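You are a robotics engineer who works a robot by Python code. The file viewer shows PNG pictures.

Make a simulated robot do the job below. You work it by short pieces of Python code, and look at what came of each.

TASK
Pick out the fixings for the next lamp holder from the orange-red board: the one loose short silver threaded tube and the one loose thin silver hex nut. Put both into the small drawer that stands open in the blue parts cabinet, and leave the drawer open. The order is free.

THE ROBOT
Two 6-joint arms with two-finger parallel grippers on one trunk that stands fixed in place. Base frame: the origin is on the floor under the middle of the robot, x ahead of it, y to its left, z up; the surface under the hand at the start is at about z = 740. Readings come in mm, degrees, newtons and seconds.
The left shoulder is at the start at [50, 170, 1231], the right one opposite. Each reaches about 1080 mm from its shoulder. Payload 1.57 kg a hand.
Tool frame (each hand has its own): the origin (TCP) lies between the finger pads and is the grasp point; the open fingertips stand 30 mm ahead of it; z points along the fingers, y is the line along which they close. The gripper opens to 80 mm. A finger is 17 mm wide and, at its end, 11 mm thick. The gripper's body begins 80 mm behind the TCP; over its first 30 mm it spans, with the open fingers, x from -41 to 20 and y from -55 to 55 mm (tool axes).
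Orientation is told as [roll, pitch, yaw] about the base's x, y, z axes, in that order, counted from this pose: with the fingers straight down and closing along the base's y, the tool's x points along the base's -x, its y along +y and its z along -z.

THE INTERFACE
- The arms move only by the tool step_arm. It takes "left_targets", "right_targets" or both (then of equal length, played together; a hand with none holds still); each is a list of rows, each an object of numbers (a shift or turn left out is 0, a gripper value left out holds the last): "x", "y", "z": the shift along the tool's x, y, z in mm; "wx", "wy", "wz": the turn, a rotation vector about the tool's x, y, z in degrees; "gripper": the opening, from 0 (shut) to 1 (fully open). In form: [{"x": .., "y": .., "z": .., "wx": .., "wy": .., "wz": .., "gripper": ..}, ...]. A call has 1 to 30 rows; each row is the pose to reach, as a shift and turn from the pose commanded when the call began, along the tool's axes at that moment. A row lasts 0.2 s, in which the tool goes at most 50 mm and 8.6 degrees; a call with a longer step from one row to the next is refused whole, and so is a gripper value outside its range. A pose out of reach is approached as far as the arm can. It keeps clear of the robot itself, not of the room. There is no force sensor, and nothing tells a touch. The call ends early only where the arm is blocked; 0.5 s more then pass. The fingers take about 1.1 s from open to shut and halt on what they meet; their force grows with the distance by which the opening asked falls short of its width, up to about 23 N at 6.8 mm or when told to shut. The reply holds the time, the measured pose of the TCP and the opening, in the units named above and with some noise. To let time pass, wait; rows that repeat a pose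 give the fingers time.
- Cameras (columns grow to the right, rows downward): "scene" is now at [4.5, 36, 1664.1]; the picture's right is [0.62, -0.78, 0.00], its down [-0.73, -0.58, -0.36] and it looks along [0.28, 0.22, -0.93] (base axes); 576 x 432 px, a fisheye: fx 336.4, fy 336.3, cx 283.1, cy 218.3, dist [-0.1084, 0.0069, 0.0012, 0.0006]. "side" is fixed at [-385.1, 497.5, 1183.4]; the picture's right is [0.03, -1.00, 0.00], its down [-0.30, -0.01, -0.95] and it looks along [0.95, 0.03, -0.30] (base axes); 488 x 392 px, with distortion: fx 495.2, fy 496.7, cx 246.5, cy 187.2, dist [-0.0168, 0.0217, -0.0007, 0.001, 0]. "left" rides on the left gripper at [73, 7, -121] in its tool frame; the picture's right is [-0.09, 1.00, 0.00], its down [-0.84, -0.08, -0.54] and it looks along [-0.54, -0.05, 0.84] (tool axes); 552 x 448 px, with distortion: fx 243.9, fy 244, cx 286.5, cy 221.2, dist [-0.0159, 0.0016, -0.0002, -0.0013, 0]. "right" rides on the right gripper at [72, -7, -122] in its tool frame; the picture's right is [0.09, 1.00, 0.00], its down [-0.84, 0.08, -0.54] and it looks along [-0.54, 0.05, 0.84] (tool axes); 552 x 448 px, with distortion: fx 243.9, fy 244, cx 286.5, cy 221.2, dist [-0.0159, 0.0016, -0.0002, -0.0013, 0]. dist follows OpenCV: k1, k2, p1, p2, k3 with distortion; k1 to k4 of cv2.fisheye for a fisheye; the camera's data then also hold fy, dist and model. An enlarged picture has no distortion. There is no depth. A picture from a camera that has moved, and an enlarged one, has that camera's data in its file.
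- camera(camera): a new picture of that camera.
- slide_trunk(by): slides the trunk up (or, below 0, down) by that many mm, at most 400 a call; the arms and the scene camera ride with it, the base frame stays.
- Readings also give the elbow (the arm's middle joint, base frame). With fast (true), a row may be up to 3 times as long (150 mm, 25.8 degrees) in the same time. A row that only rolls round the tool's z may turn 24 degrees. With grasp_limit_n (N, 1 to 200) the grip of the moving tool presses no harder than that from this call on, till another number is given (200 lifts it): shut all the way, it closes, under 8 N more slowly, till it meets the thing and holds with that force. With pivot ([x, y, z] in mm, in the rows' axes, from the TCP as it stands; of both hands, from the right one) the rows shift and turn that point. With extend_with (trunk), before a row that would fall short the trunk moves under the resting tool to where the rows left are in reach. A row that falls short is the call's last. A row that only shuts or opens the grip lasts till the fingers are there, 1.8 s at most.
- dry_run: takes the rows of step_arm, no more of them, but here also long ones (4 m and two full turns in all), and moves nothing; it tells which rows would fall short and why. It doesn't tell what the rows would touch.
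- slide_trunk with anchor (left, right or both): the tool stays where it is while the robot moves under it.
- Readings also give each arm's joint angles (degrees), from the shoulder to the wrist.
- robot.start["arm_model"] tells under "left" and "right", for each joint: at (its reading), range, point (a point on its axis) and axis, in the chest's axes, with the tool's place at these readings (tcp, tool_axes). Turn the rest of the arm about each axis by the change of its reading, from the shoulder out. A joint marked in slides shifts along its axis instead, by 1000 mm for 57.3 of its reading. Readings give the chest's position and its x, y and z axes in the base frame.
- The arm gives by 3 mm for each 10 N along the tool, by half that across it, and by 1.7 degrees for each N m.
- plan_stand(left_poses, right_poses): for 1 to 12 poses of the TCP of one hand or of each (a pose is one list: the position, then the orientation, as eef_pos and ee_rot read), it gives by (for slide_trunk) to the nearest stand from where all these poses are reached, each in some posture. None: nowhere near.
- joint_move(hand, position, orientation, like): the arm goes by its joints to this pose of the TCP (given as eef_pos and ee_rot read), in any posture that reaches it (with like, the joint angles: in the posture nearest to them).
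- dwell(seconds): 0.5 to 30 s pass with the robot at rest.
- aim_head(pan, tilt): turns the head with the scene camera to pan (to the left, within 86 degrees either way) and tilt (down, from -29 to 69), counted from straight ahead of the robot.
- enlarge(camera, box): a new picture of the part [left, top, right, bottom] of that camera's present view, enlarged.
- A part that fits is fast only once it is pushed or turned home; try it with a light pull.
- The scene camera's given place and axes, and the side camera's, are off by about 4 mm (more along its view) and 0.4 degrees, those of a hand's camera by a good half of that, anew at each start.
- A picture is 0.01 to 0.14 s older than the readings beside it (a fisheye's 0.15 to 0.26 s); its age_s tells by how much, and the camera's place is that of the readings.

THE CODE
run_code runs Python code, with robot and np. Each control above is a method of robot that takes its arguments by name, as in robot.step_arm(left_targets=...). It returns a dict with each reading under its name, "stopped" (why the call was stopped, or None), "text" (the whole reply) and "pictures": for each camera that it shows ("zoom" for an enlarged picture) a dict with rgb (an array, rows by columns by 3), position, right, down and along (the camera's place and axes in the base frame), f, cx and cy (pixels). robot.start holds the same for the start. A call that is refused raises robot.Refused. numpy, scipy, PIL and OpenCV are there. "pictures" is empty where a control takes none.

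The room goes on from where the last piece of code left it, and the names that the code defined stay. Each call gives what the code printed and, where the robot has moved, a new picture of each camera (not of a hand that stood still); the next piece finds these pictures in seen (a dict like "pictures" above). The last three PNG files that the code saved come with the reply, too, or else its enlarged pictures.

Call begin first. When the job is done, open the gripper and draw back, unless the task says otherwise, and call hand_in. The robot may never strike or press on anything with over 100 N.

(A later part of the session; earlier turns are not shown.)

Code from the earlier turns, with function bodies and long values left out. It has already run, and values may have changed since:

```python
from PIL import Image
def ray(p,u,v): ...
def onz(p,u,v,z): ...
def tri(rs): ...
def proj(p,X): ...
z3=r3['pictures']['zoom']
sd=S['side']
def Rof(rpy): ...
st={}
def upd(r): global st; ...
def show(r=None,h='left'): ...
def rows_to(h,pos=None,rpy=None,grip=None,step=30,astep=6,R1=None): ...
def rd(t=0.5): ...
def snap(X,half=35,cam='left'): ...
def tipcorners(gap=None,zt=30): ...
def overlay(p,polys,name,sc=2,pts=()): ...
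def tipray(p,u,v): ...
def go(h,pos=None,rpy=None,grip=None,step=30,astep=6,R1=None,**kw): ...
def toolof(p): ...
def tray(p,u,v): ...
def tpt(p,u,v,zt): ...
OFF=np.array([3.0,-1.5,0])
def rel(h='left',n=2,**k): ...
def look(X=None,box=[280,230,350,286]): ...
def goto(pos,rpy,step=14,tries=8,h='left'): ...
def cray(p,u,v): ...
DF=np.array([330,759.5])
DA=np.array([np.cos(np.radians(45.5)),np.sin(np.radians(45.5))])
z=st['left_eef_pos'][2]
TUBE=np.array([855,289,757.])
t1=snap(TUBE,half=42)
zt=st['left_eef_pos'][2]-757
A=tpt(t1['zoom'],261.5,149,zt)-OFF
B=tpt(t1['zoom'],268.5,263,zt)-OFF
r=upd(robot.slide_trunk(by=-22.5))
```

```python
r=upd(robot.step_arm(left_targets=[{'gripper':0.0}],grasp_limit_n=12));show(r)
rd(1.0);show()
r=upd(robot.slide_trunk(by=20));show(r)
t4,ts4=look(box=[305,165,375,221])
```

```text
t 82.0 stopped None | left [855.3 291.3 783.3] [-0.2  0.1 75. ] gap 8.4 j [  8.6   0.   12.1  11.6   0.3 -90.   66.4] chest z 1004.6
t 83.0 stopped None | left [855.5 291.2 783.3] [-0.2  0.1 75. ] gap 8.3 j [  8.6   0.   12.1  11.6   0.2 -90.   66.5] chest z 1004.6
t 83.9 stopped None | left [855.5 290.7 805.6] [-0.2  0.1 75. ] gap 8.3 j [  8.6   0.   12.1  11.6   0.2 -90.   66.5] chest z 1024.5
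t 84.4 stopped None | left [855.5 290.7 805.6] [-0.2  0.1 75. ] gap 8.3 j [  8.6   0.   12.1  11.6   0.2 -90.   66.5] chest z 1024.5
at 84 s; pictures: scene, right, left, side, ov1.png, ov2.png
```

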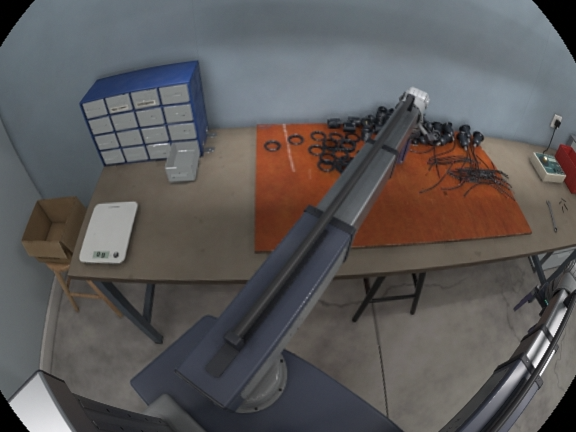

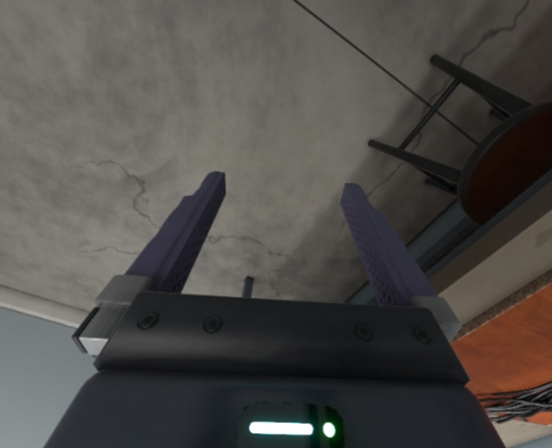

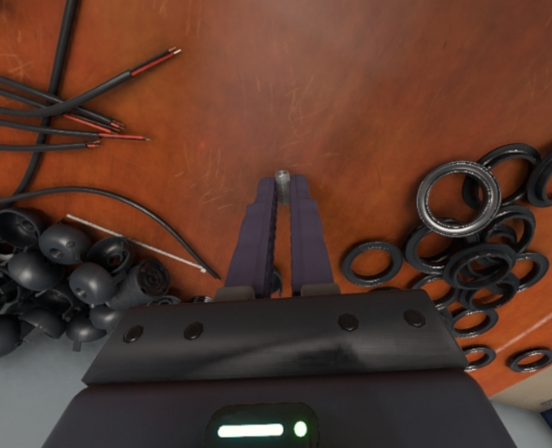

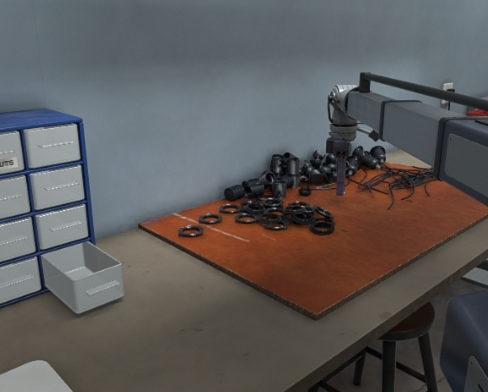

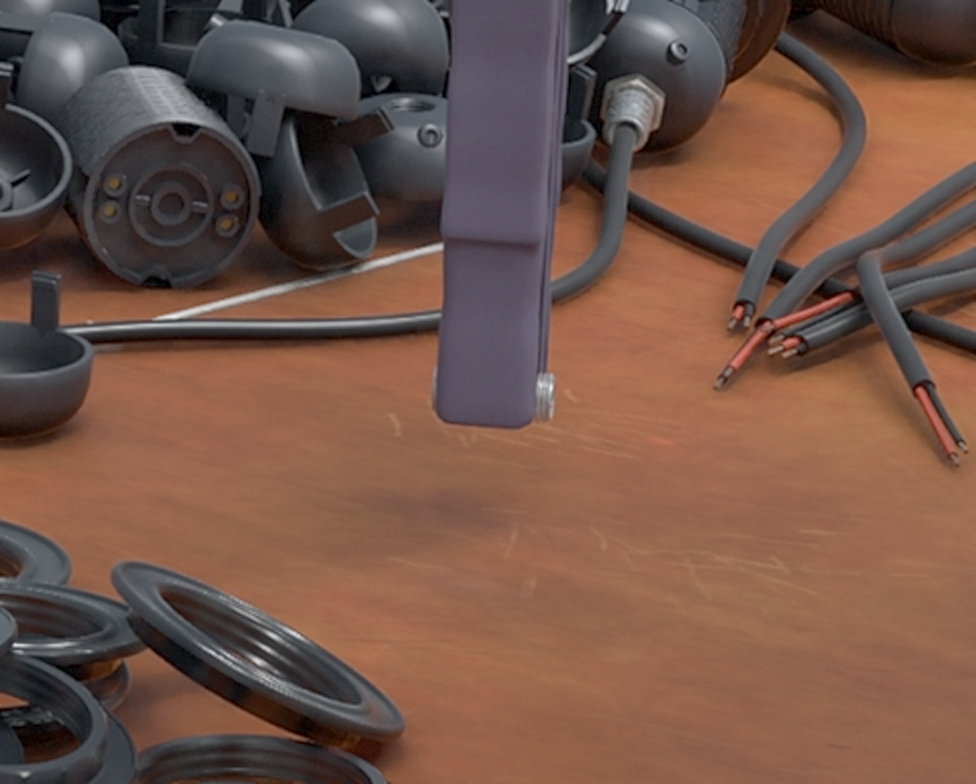

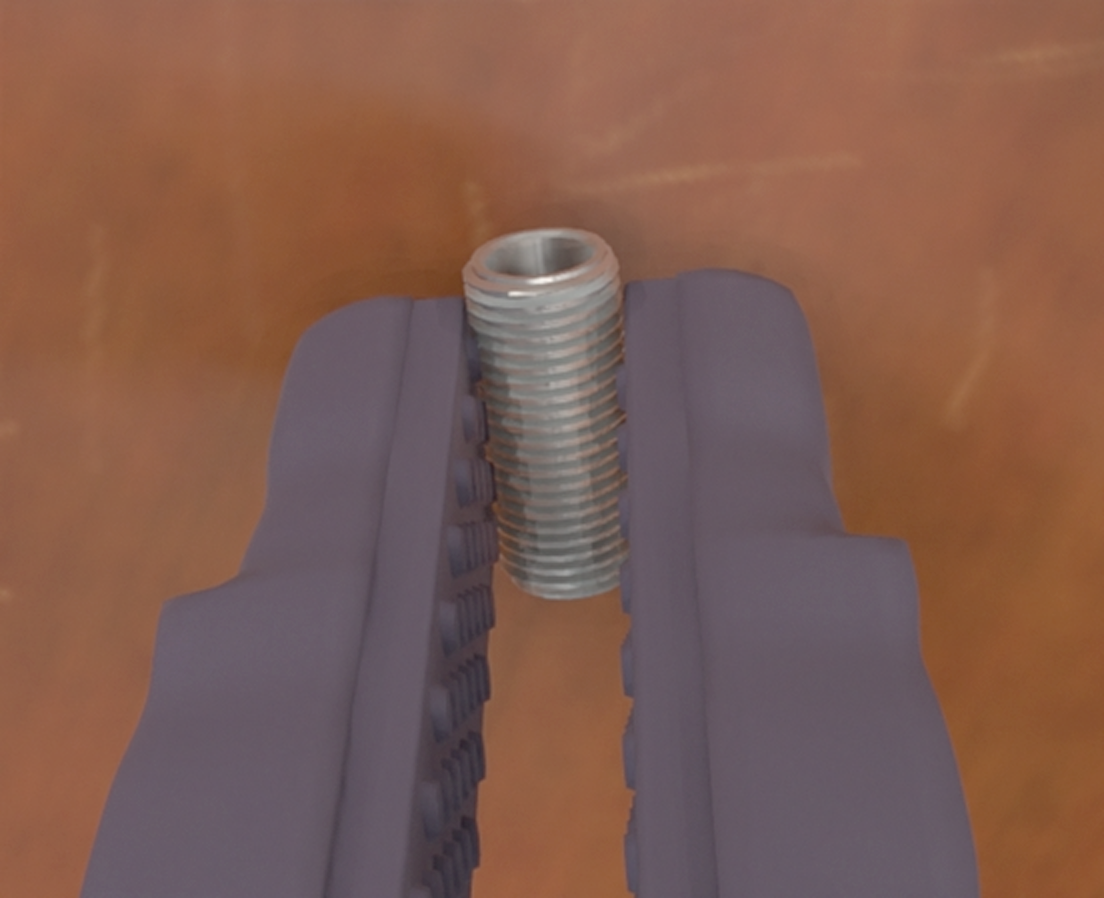

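```python
r=upd(robot.slide_trunk(by=68));show(r)
z=st['left_eef_pos'][2]
r=goto([740,400,z],[0,0,65],step=8)
r=goto([600,535,z],[0,0,54],step=10)
r=goto([380,740,z],[0,0,45.5],step=14)
t=DF+21*DA
r=goto([t[0],t[1],z],[0,0,45.5],step=8)
rd();show();print(t)
E1=robot.enlarge(camera='left',box=[200,90,370,250])['pictures']['zoom']
E2=robot.enlarge(camera='side',box=[0,100,200,330])['pictures']['zoom']
```

```text
t 85.8 stopped None | left [854.9 289.5 872.8] [-0.2  0.1 75. ] gap 8.3 j [  8.6   0.   12.1  11.6   0.2 -90.   66.4] chest z 1092.6
t 90.1 stopped None | left [739.  401.8 873.1] [-0.2  0.2 65.2] gap 8.3 j [ 18.7   0.    9.6   9.1   0.4 -90.   46.6] chest z 1093.1
t 94.6 stopped None | left [601.9 534.3 873.4] [ 0.   0.1 53.9] gap 8.3 j [ 33.5   0.    7.7   7.2   0.  -90.   20.4] chest z 1093.1
t 99.6 stopped None | left [380.3 740.3 872.7] [-0.2  0.1 45.5] gap 8.3 j [ 60.    0.    7.7   7.2   0.  -90.1 -14.4] chest z 1092.4
t 101.4 stopped None | left [345.4 775.9 873.2] [ 0.3 -0.4 45.5] gap 8.3 j [ 64.    0.    8.    7.5  -0.2 -89.5 -18.4] chest z 1092.4
t 101.9 stopped None | left [345.5 775.8 873.2] [ 0.3 -0.4 45.5] gap 8.3 j [ 64.    0.    8.    7.5  -0.3 -89.5 -18.4] chest z 1092.4
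[344.7 774.5]
at 102 s; pictures: scene, right, left, side, 163_zoom.png, 164_zoom.png
```

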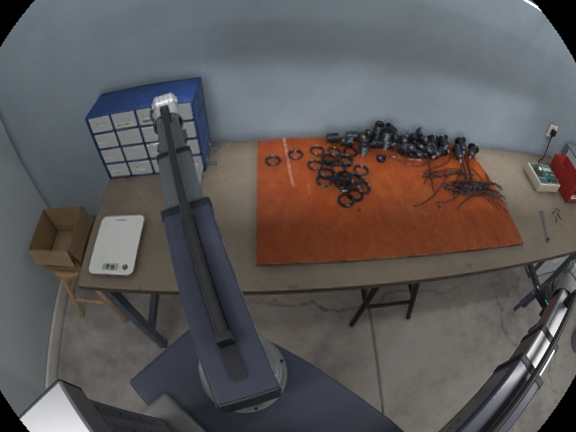

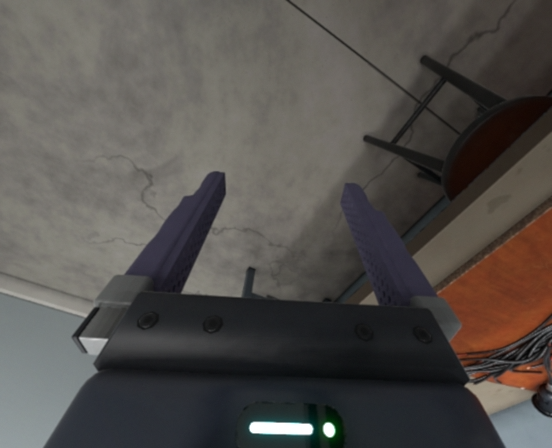

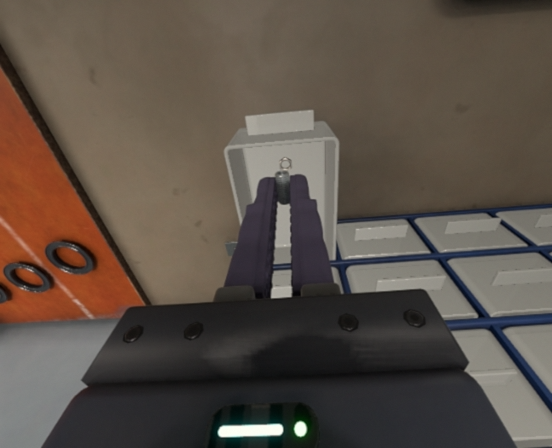

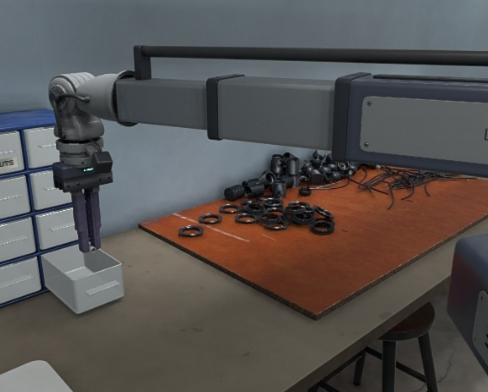

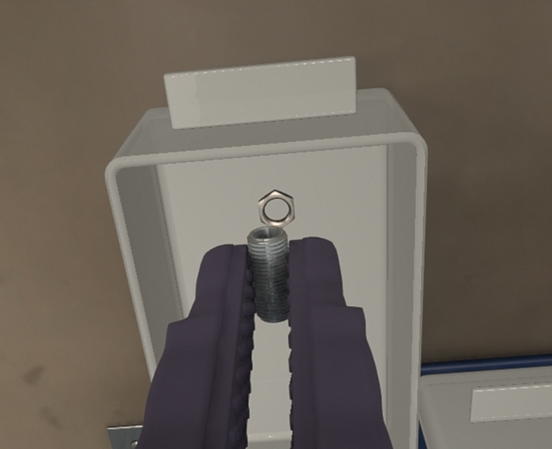

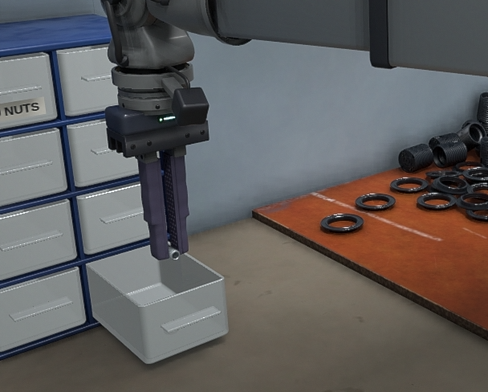

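```python
z=st['left_eef_pos'][2]
for zr in (806,810):
    print('inner front rim',tpt(E1,265,153,z-zr)-OFF,'left',tpt(E1,127,240,z-zr)-OFF,'right',tpt(E1,416,240,z-zr)-OFF)
print('nut',tpt(E1,277,209,z-755.5)-OFF)
print('tube ends',tpt(E1,268,234,26)-OFF,tpt(E1,273,311,26)-OFF)
```

```text
inner front rim [19.2 -0.3 67.2] left [ -2.2 -43.2  67.2] right [-10.   41.1  67.2]
inner front rim [20.3 -0.1 63.2] left [ -0.6 -42.1  63.2] right [-8.3 40.5 63.2]
nut [-14.8  -0.4 117.7]
tube ends [12.1  0.4 26. ] [-7.7 -0.4 26. ]
at 102 s; pictures: none, as the robot has not moved
```

```python
rel(x=2.0)
r=upd(robot.slide_trunk(by=-30));show(r)
rd()
E3=robot.enlarge(camera='left',box=[200,100,370,250])['pictures']['zoom']
z=st['left_eef_pos'][2];print(z)
E4=robot.enlarge(camera='side',box=[40,215,140,310])['pictures']['zoom']
```

```text
t 102.8 stopped None | left [344.3 773.4 872.6] [ 0.5 -0.4 45.7] gap 8.3 j [ 64.    0.    7.9   7.5  -0.3 -89.5 -18.4] chest z 1092.4
t 103.9 stopped None | left [342.  773.7 842.2] [ 0.5 -0.4 45.7] gap 8.3 j [ 64.    0.    7.9   7.5  -0.3 -89.5 -18.5] chest z 1063.2
842.1
at 104 s; pictures: scene, right, left, side, 169_zoom.png, 170_zoom.png
```

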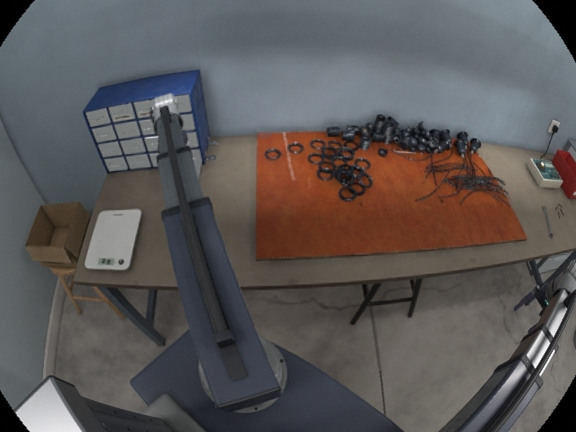

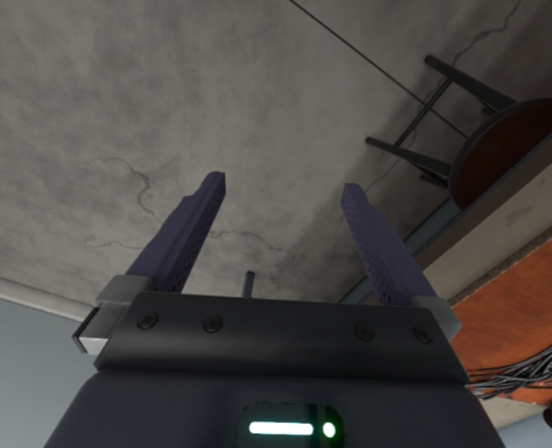

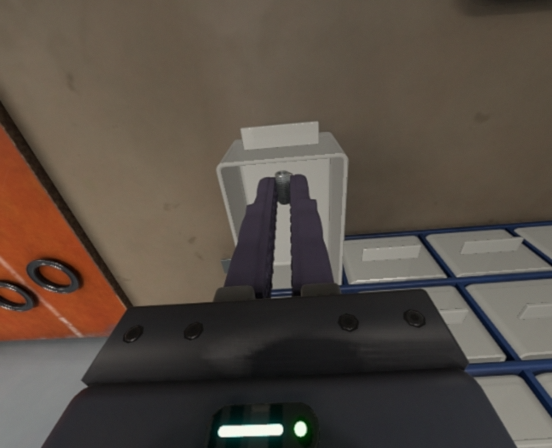

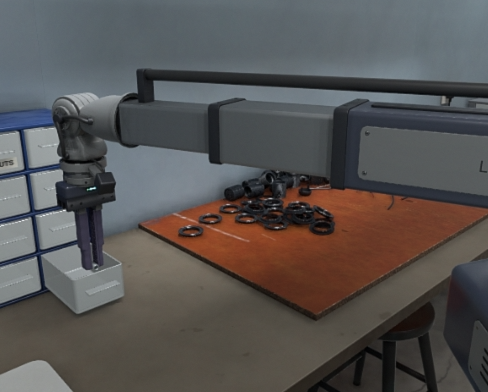

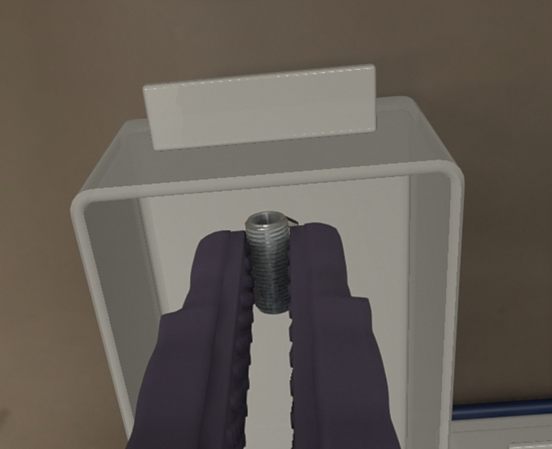

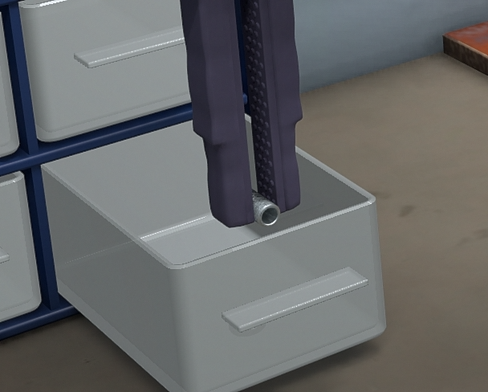

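```python
print(tpt(E3,265,187,34)-OFF,tpt(E3,266,219,26)-OFF)
r=upd(robot.slide_trunk(by=-25));show(r)
r=upd(robot.slide_trunk(by=-31));show(r)
rd();show()
E5=robot.enlarge(camera='left',box=[200,100,370,250])['pictures']['zoom']
E6=robot.enlarge(camera='side',box=[40,215,140,320])['pictures']['zoom']
```

```text
[16.5  0.2 34. ] [12.2  0.1 26. ]
t 105.2 stopped None | left [343.  773.7 817.2] [ 0.4 -0.3 45.5] gap 8.3 j [ 64.1   0.    7.9   7.5  -0.3 -89.5 -18.5] chest z 1038.0
t 106.2 stopped None | left [342.3 774.  786.8] [ 0.4 -0.5 45.7] gap 8.3 j [ 64.1   0.    7.9   7.4  -0.3 -89.5 -18.5] chest z 1007.3
t 106.7 stopped None | left [342.3 774.  786.8] [ 0.4 -0.5 45.7] gap 8.3 j [ 64.1   0.    7.9   7.5  -0.3 -89.5 -18.5] chest z 1007.3
at 107 s; pictures: scene, right, left, side, 175_zoom.png, 176_zoom.png
```

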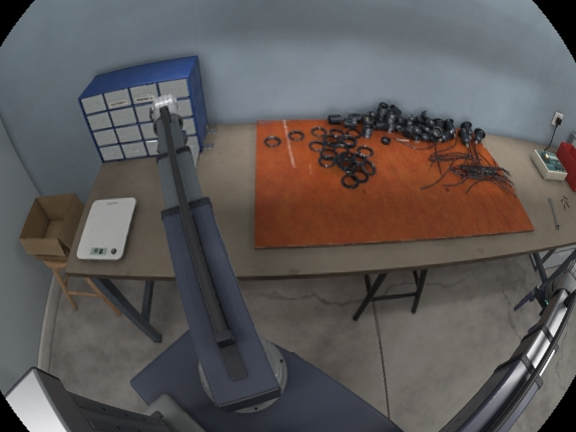

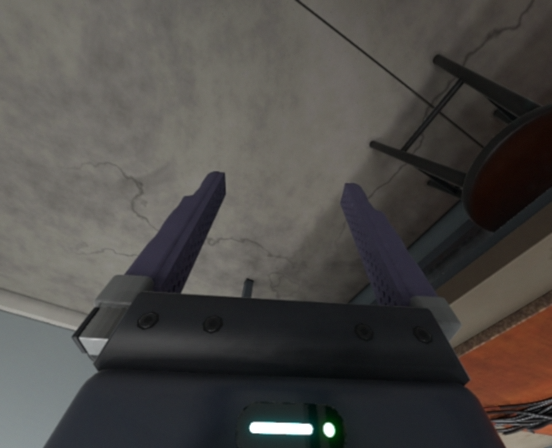

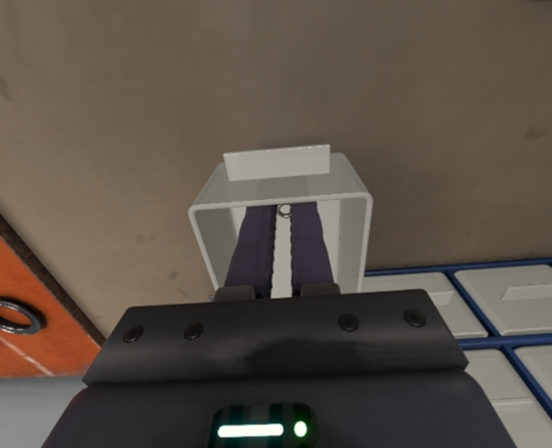

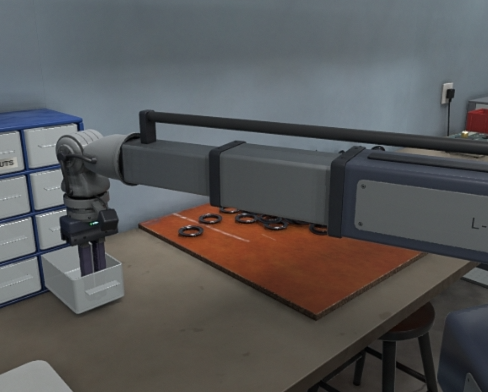

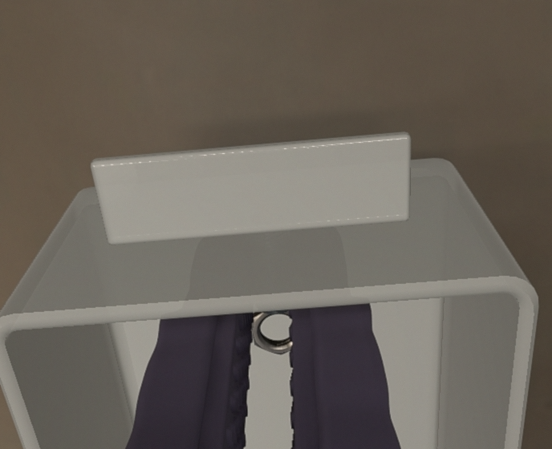

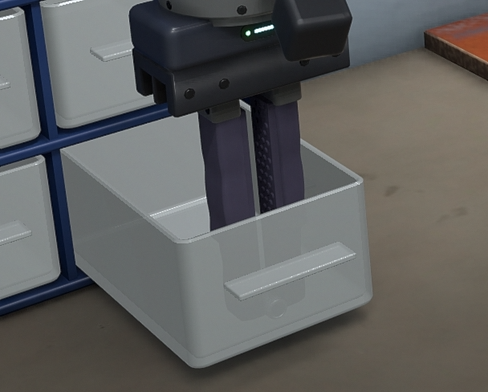

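```python
r=upd(robot.slide_trunk(by=-1.5));show(r)
r=upd(robot.step_arm(left_targets=[{'gripper':0.25}]));show(r)
rd(1.5)
r=upd(robot.slide_trunk(by=110));show(r)
rd(1.0)
F1=robot.enlarge(camera='left',box=[210,90,360,240])['pictures']['zoom']
```

```text
t 107.3 stopped None | left [343.3 774.2 784.1] [ 0.4 -0.4 45.5] gap 8.3 j [ 64.1   0.    7.9   7.5  -0.3 -89.5 -18.5] chest z 1005.8
t 108.0 stopped None | left [343.3 773.7 784.2] [ 0.4 -0.3 45.5] gap 20.5 j [ 64.    0.    7.9   7.5  -0.2 -89.5 -18.5] chest z 1005.9
t 111.4 stopped None | left [342.9 774.6 895.3] [ 0.4 -0.3 45.5] gap 20.5 j [ 64.    0.    7.9   7.5  -0.3 -89.5 -18.5] chest z 1114.6
at 112 s; pictures: scene, right, left, side, 183_zoom.png
```

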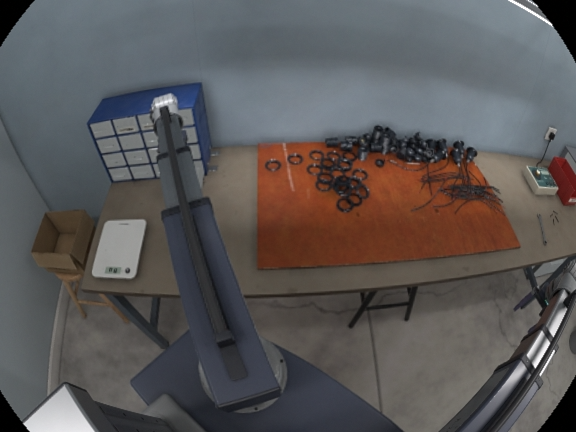

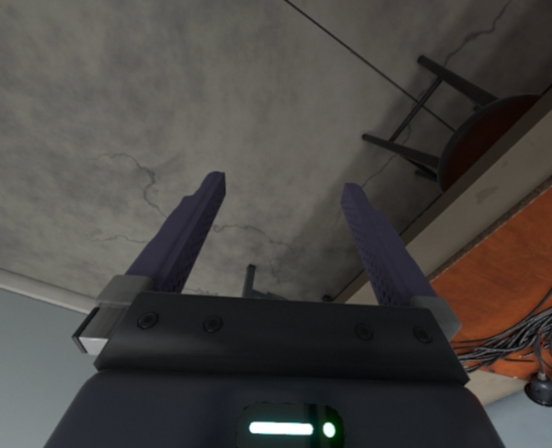

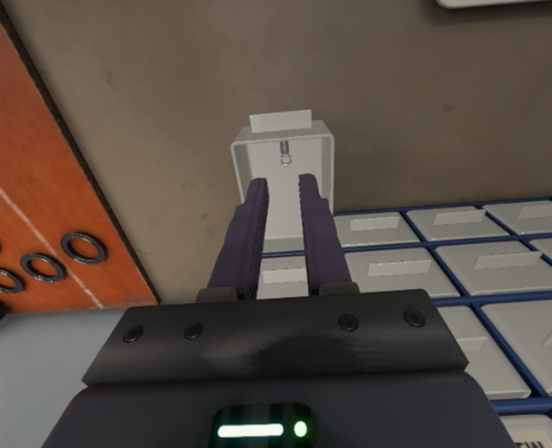

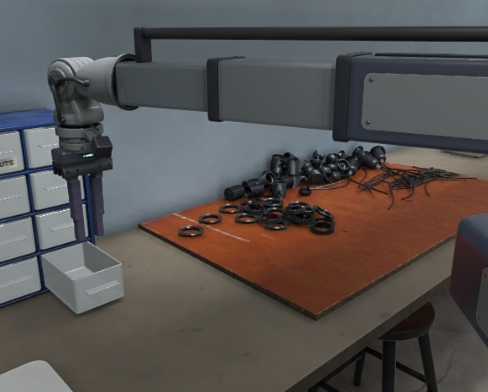

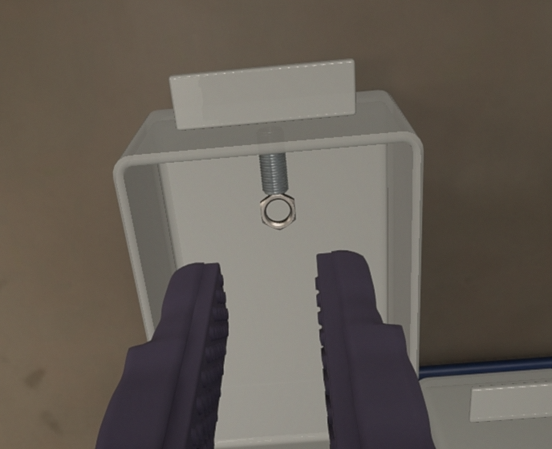

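```python
r=upd(robot.slide_trunk(by=116));show(r)
r=upd(robot.step_arm(left_targets=[{'gripper':1.0}],grasp_limit_n=200));show(r)
rd(2.0)
G1=robot.enlarge(camera='left',box=[240,80,330,170])['pictures']['zoom']
r=goto([400,560,st['left_eef_pos'][2]],[0,0,45.5],step=8)
rd(1.0);show()
G2=robot.enlarge(camera='side',box=[20,215,150,330])['pictures']['zoom']
Image.fromarray(G1['rgb']).save('g1.png')
Image.fromarray(np.hstack([z3['rgb'],G2['rgb']])).save('g2.png')
Image.fromarray(np.hstack([sd['rgb'],robot.camera(camera='side')['pictures']['side']['rgb']])).save('g3.png')
```

```text
t 114.3 stopped None | left [ 343.2  774.6 1010.3] [ 0.4 -0.3 45.5] gap 20.5 j [ 64.    0.    7.9   7.5  -0.3 -89.5 -18.4] chest z 1230.8
t 115.5 stopped None | left [ 341.6  775.4 1010.2] [ 0.3 -0.2 45.4] gap 79.8 j [ 64.1   0.    7.9   7.5  -0.2 -89.6 -18.6] chest z 1231.1
t 123.5 stopped None | left [ 400.9  557.9 1010.9] [ 0.   0.1 45.7] gap 79.8 j [ 47.8   0.    3.8   3.3   0.  -90.2  -2.3] chest z 1231.1
t 124.5 stopped None | left [ 400.9  558.2 1010.8] [-0.1  0.2 45.7] gap 79.8 j [ 47.9   0.    3.8   3.3   0.1 -90.2  -2.3] chest z 1231.1
at 125 s; pictures: scene, right, left, side, g1.png, g2.png, g3.png
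```

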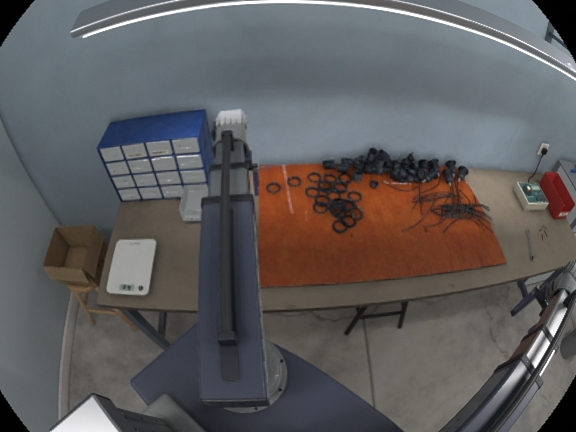

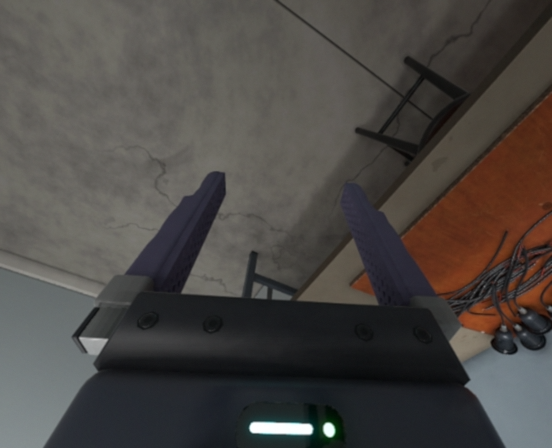

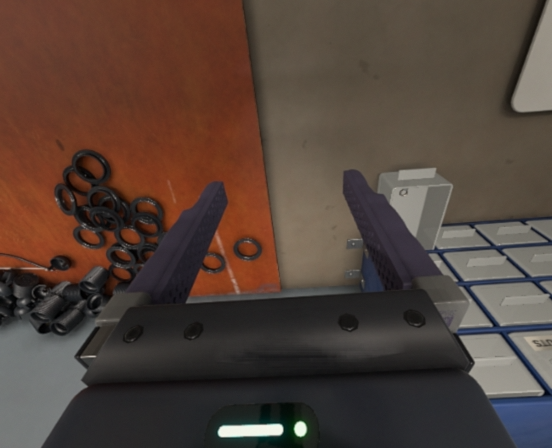

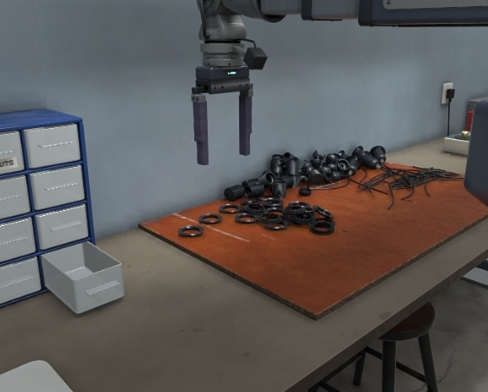

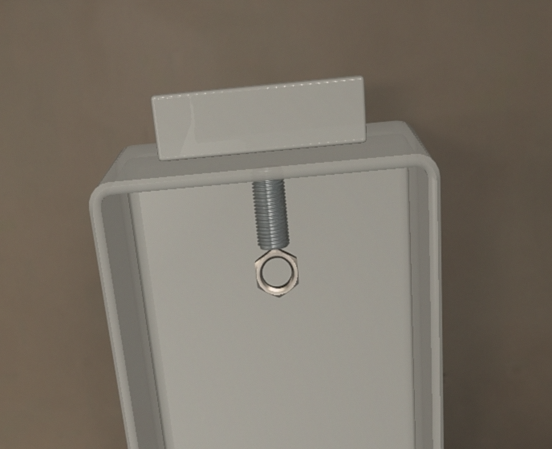

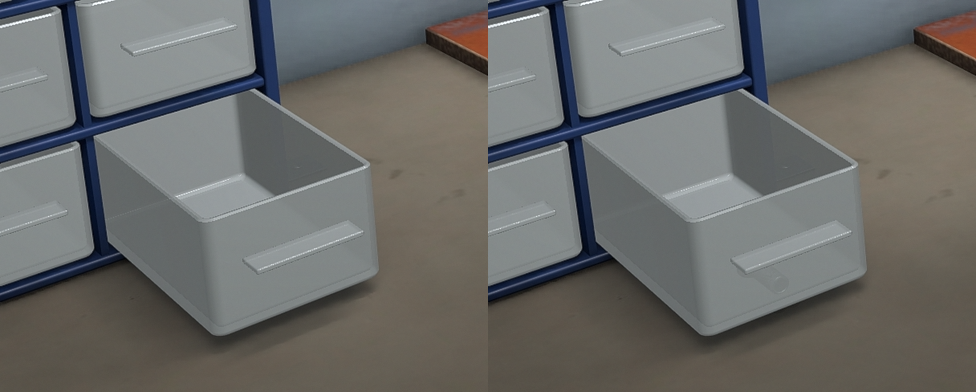

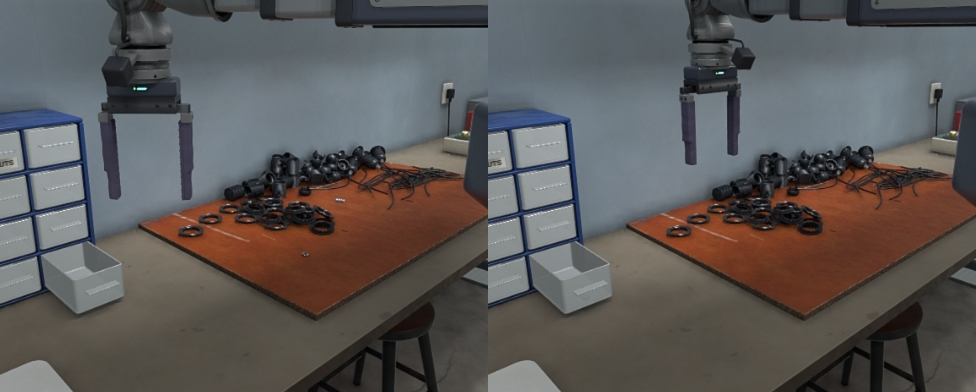

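Request:
hand_in()

```text
Handed in.
```

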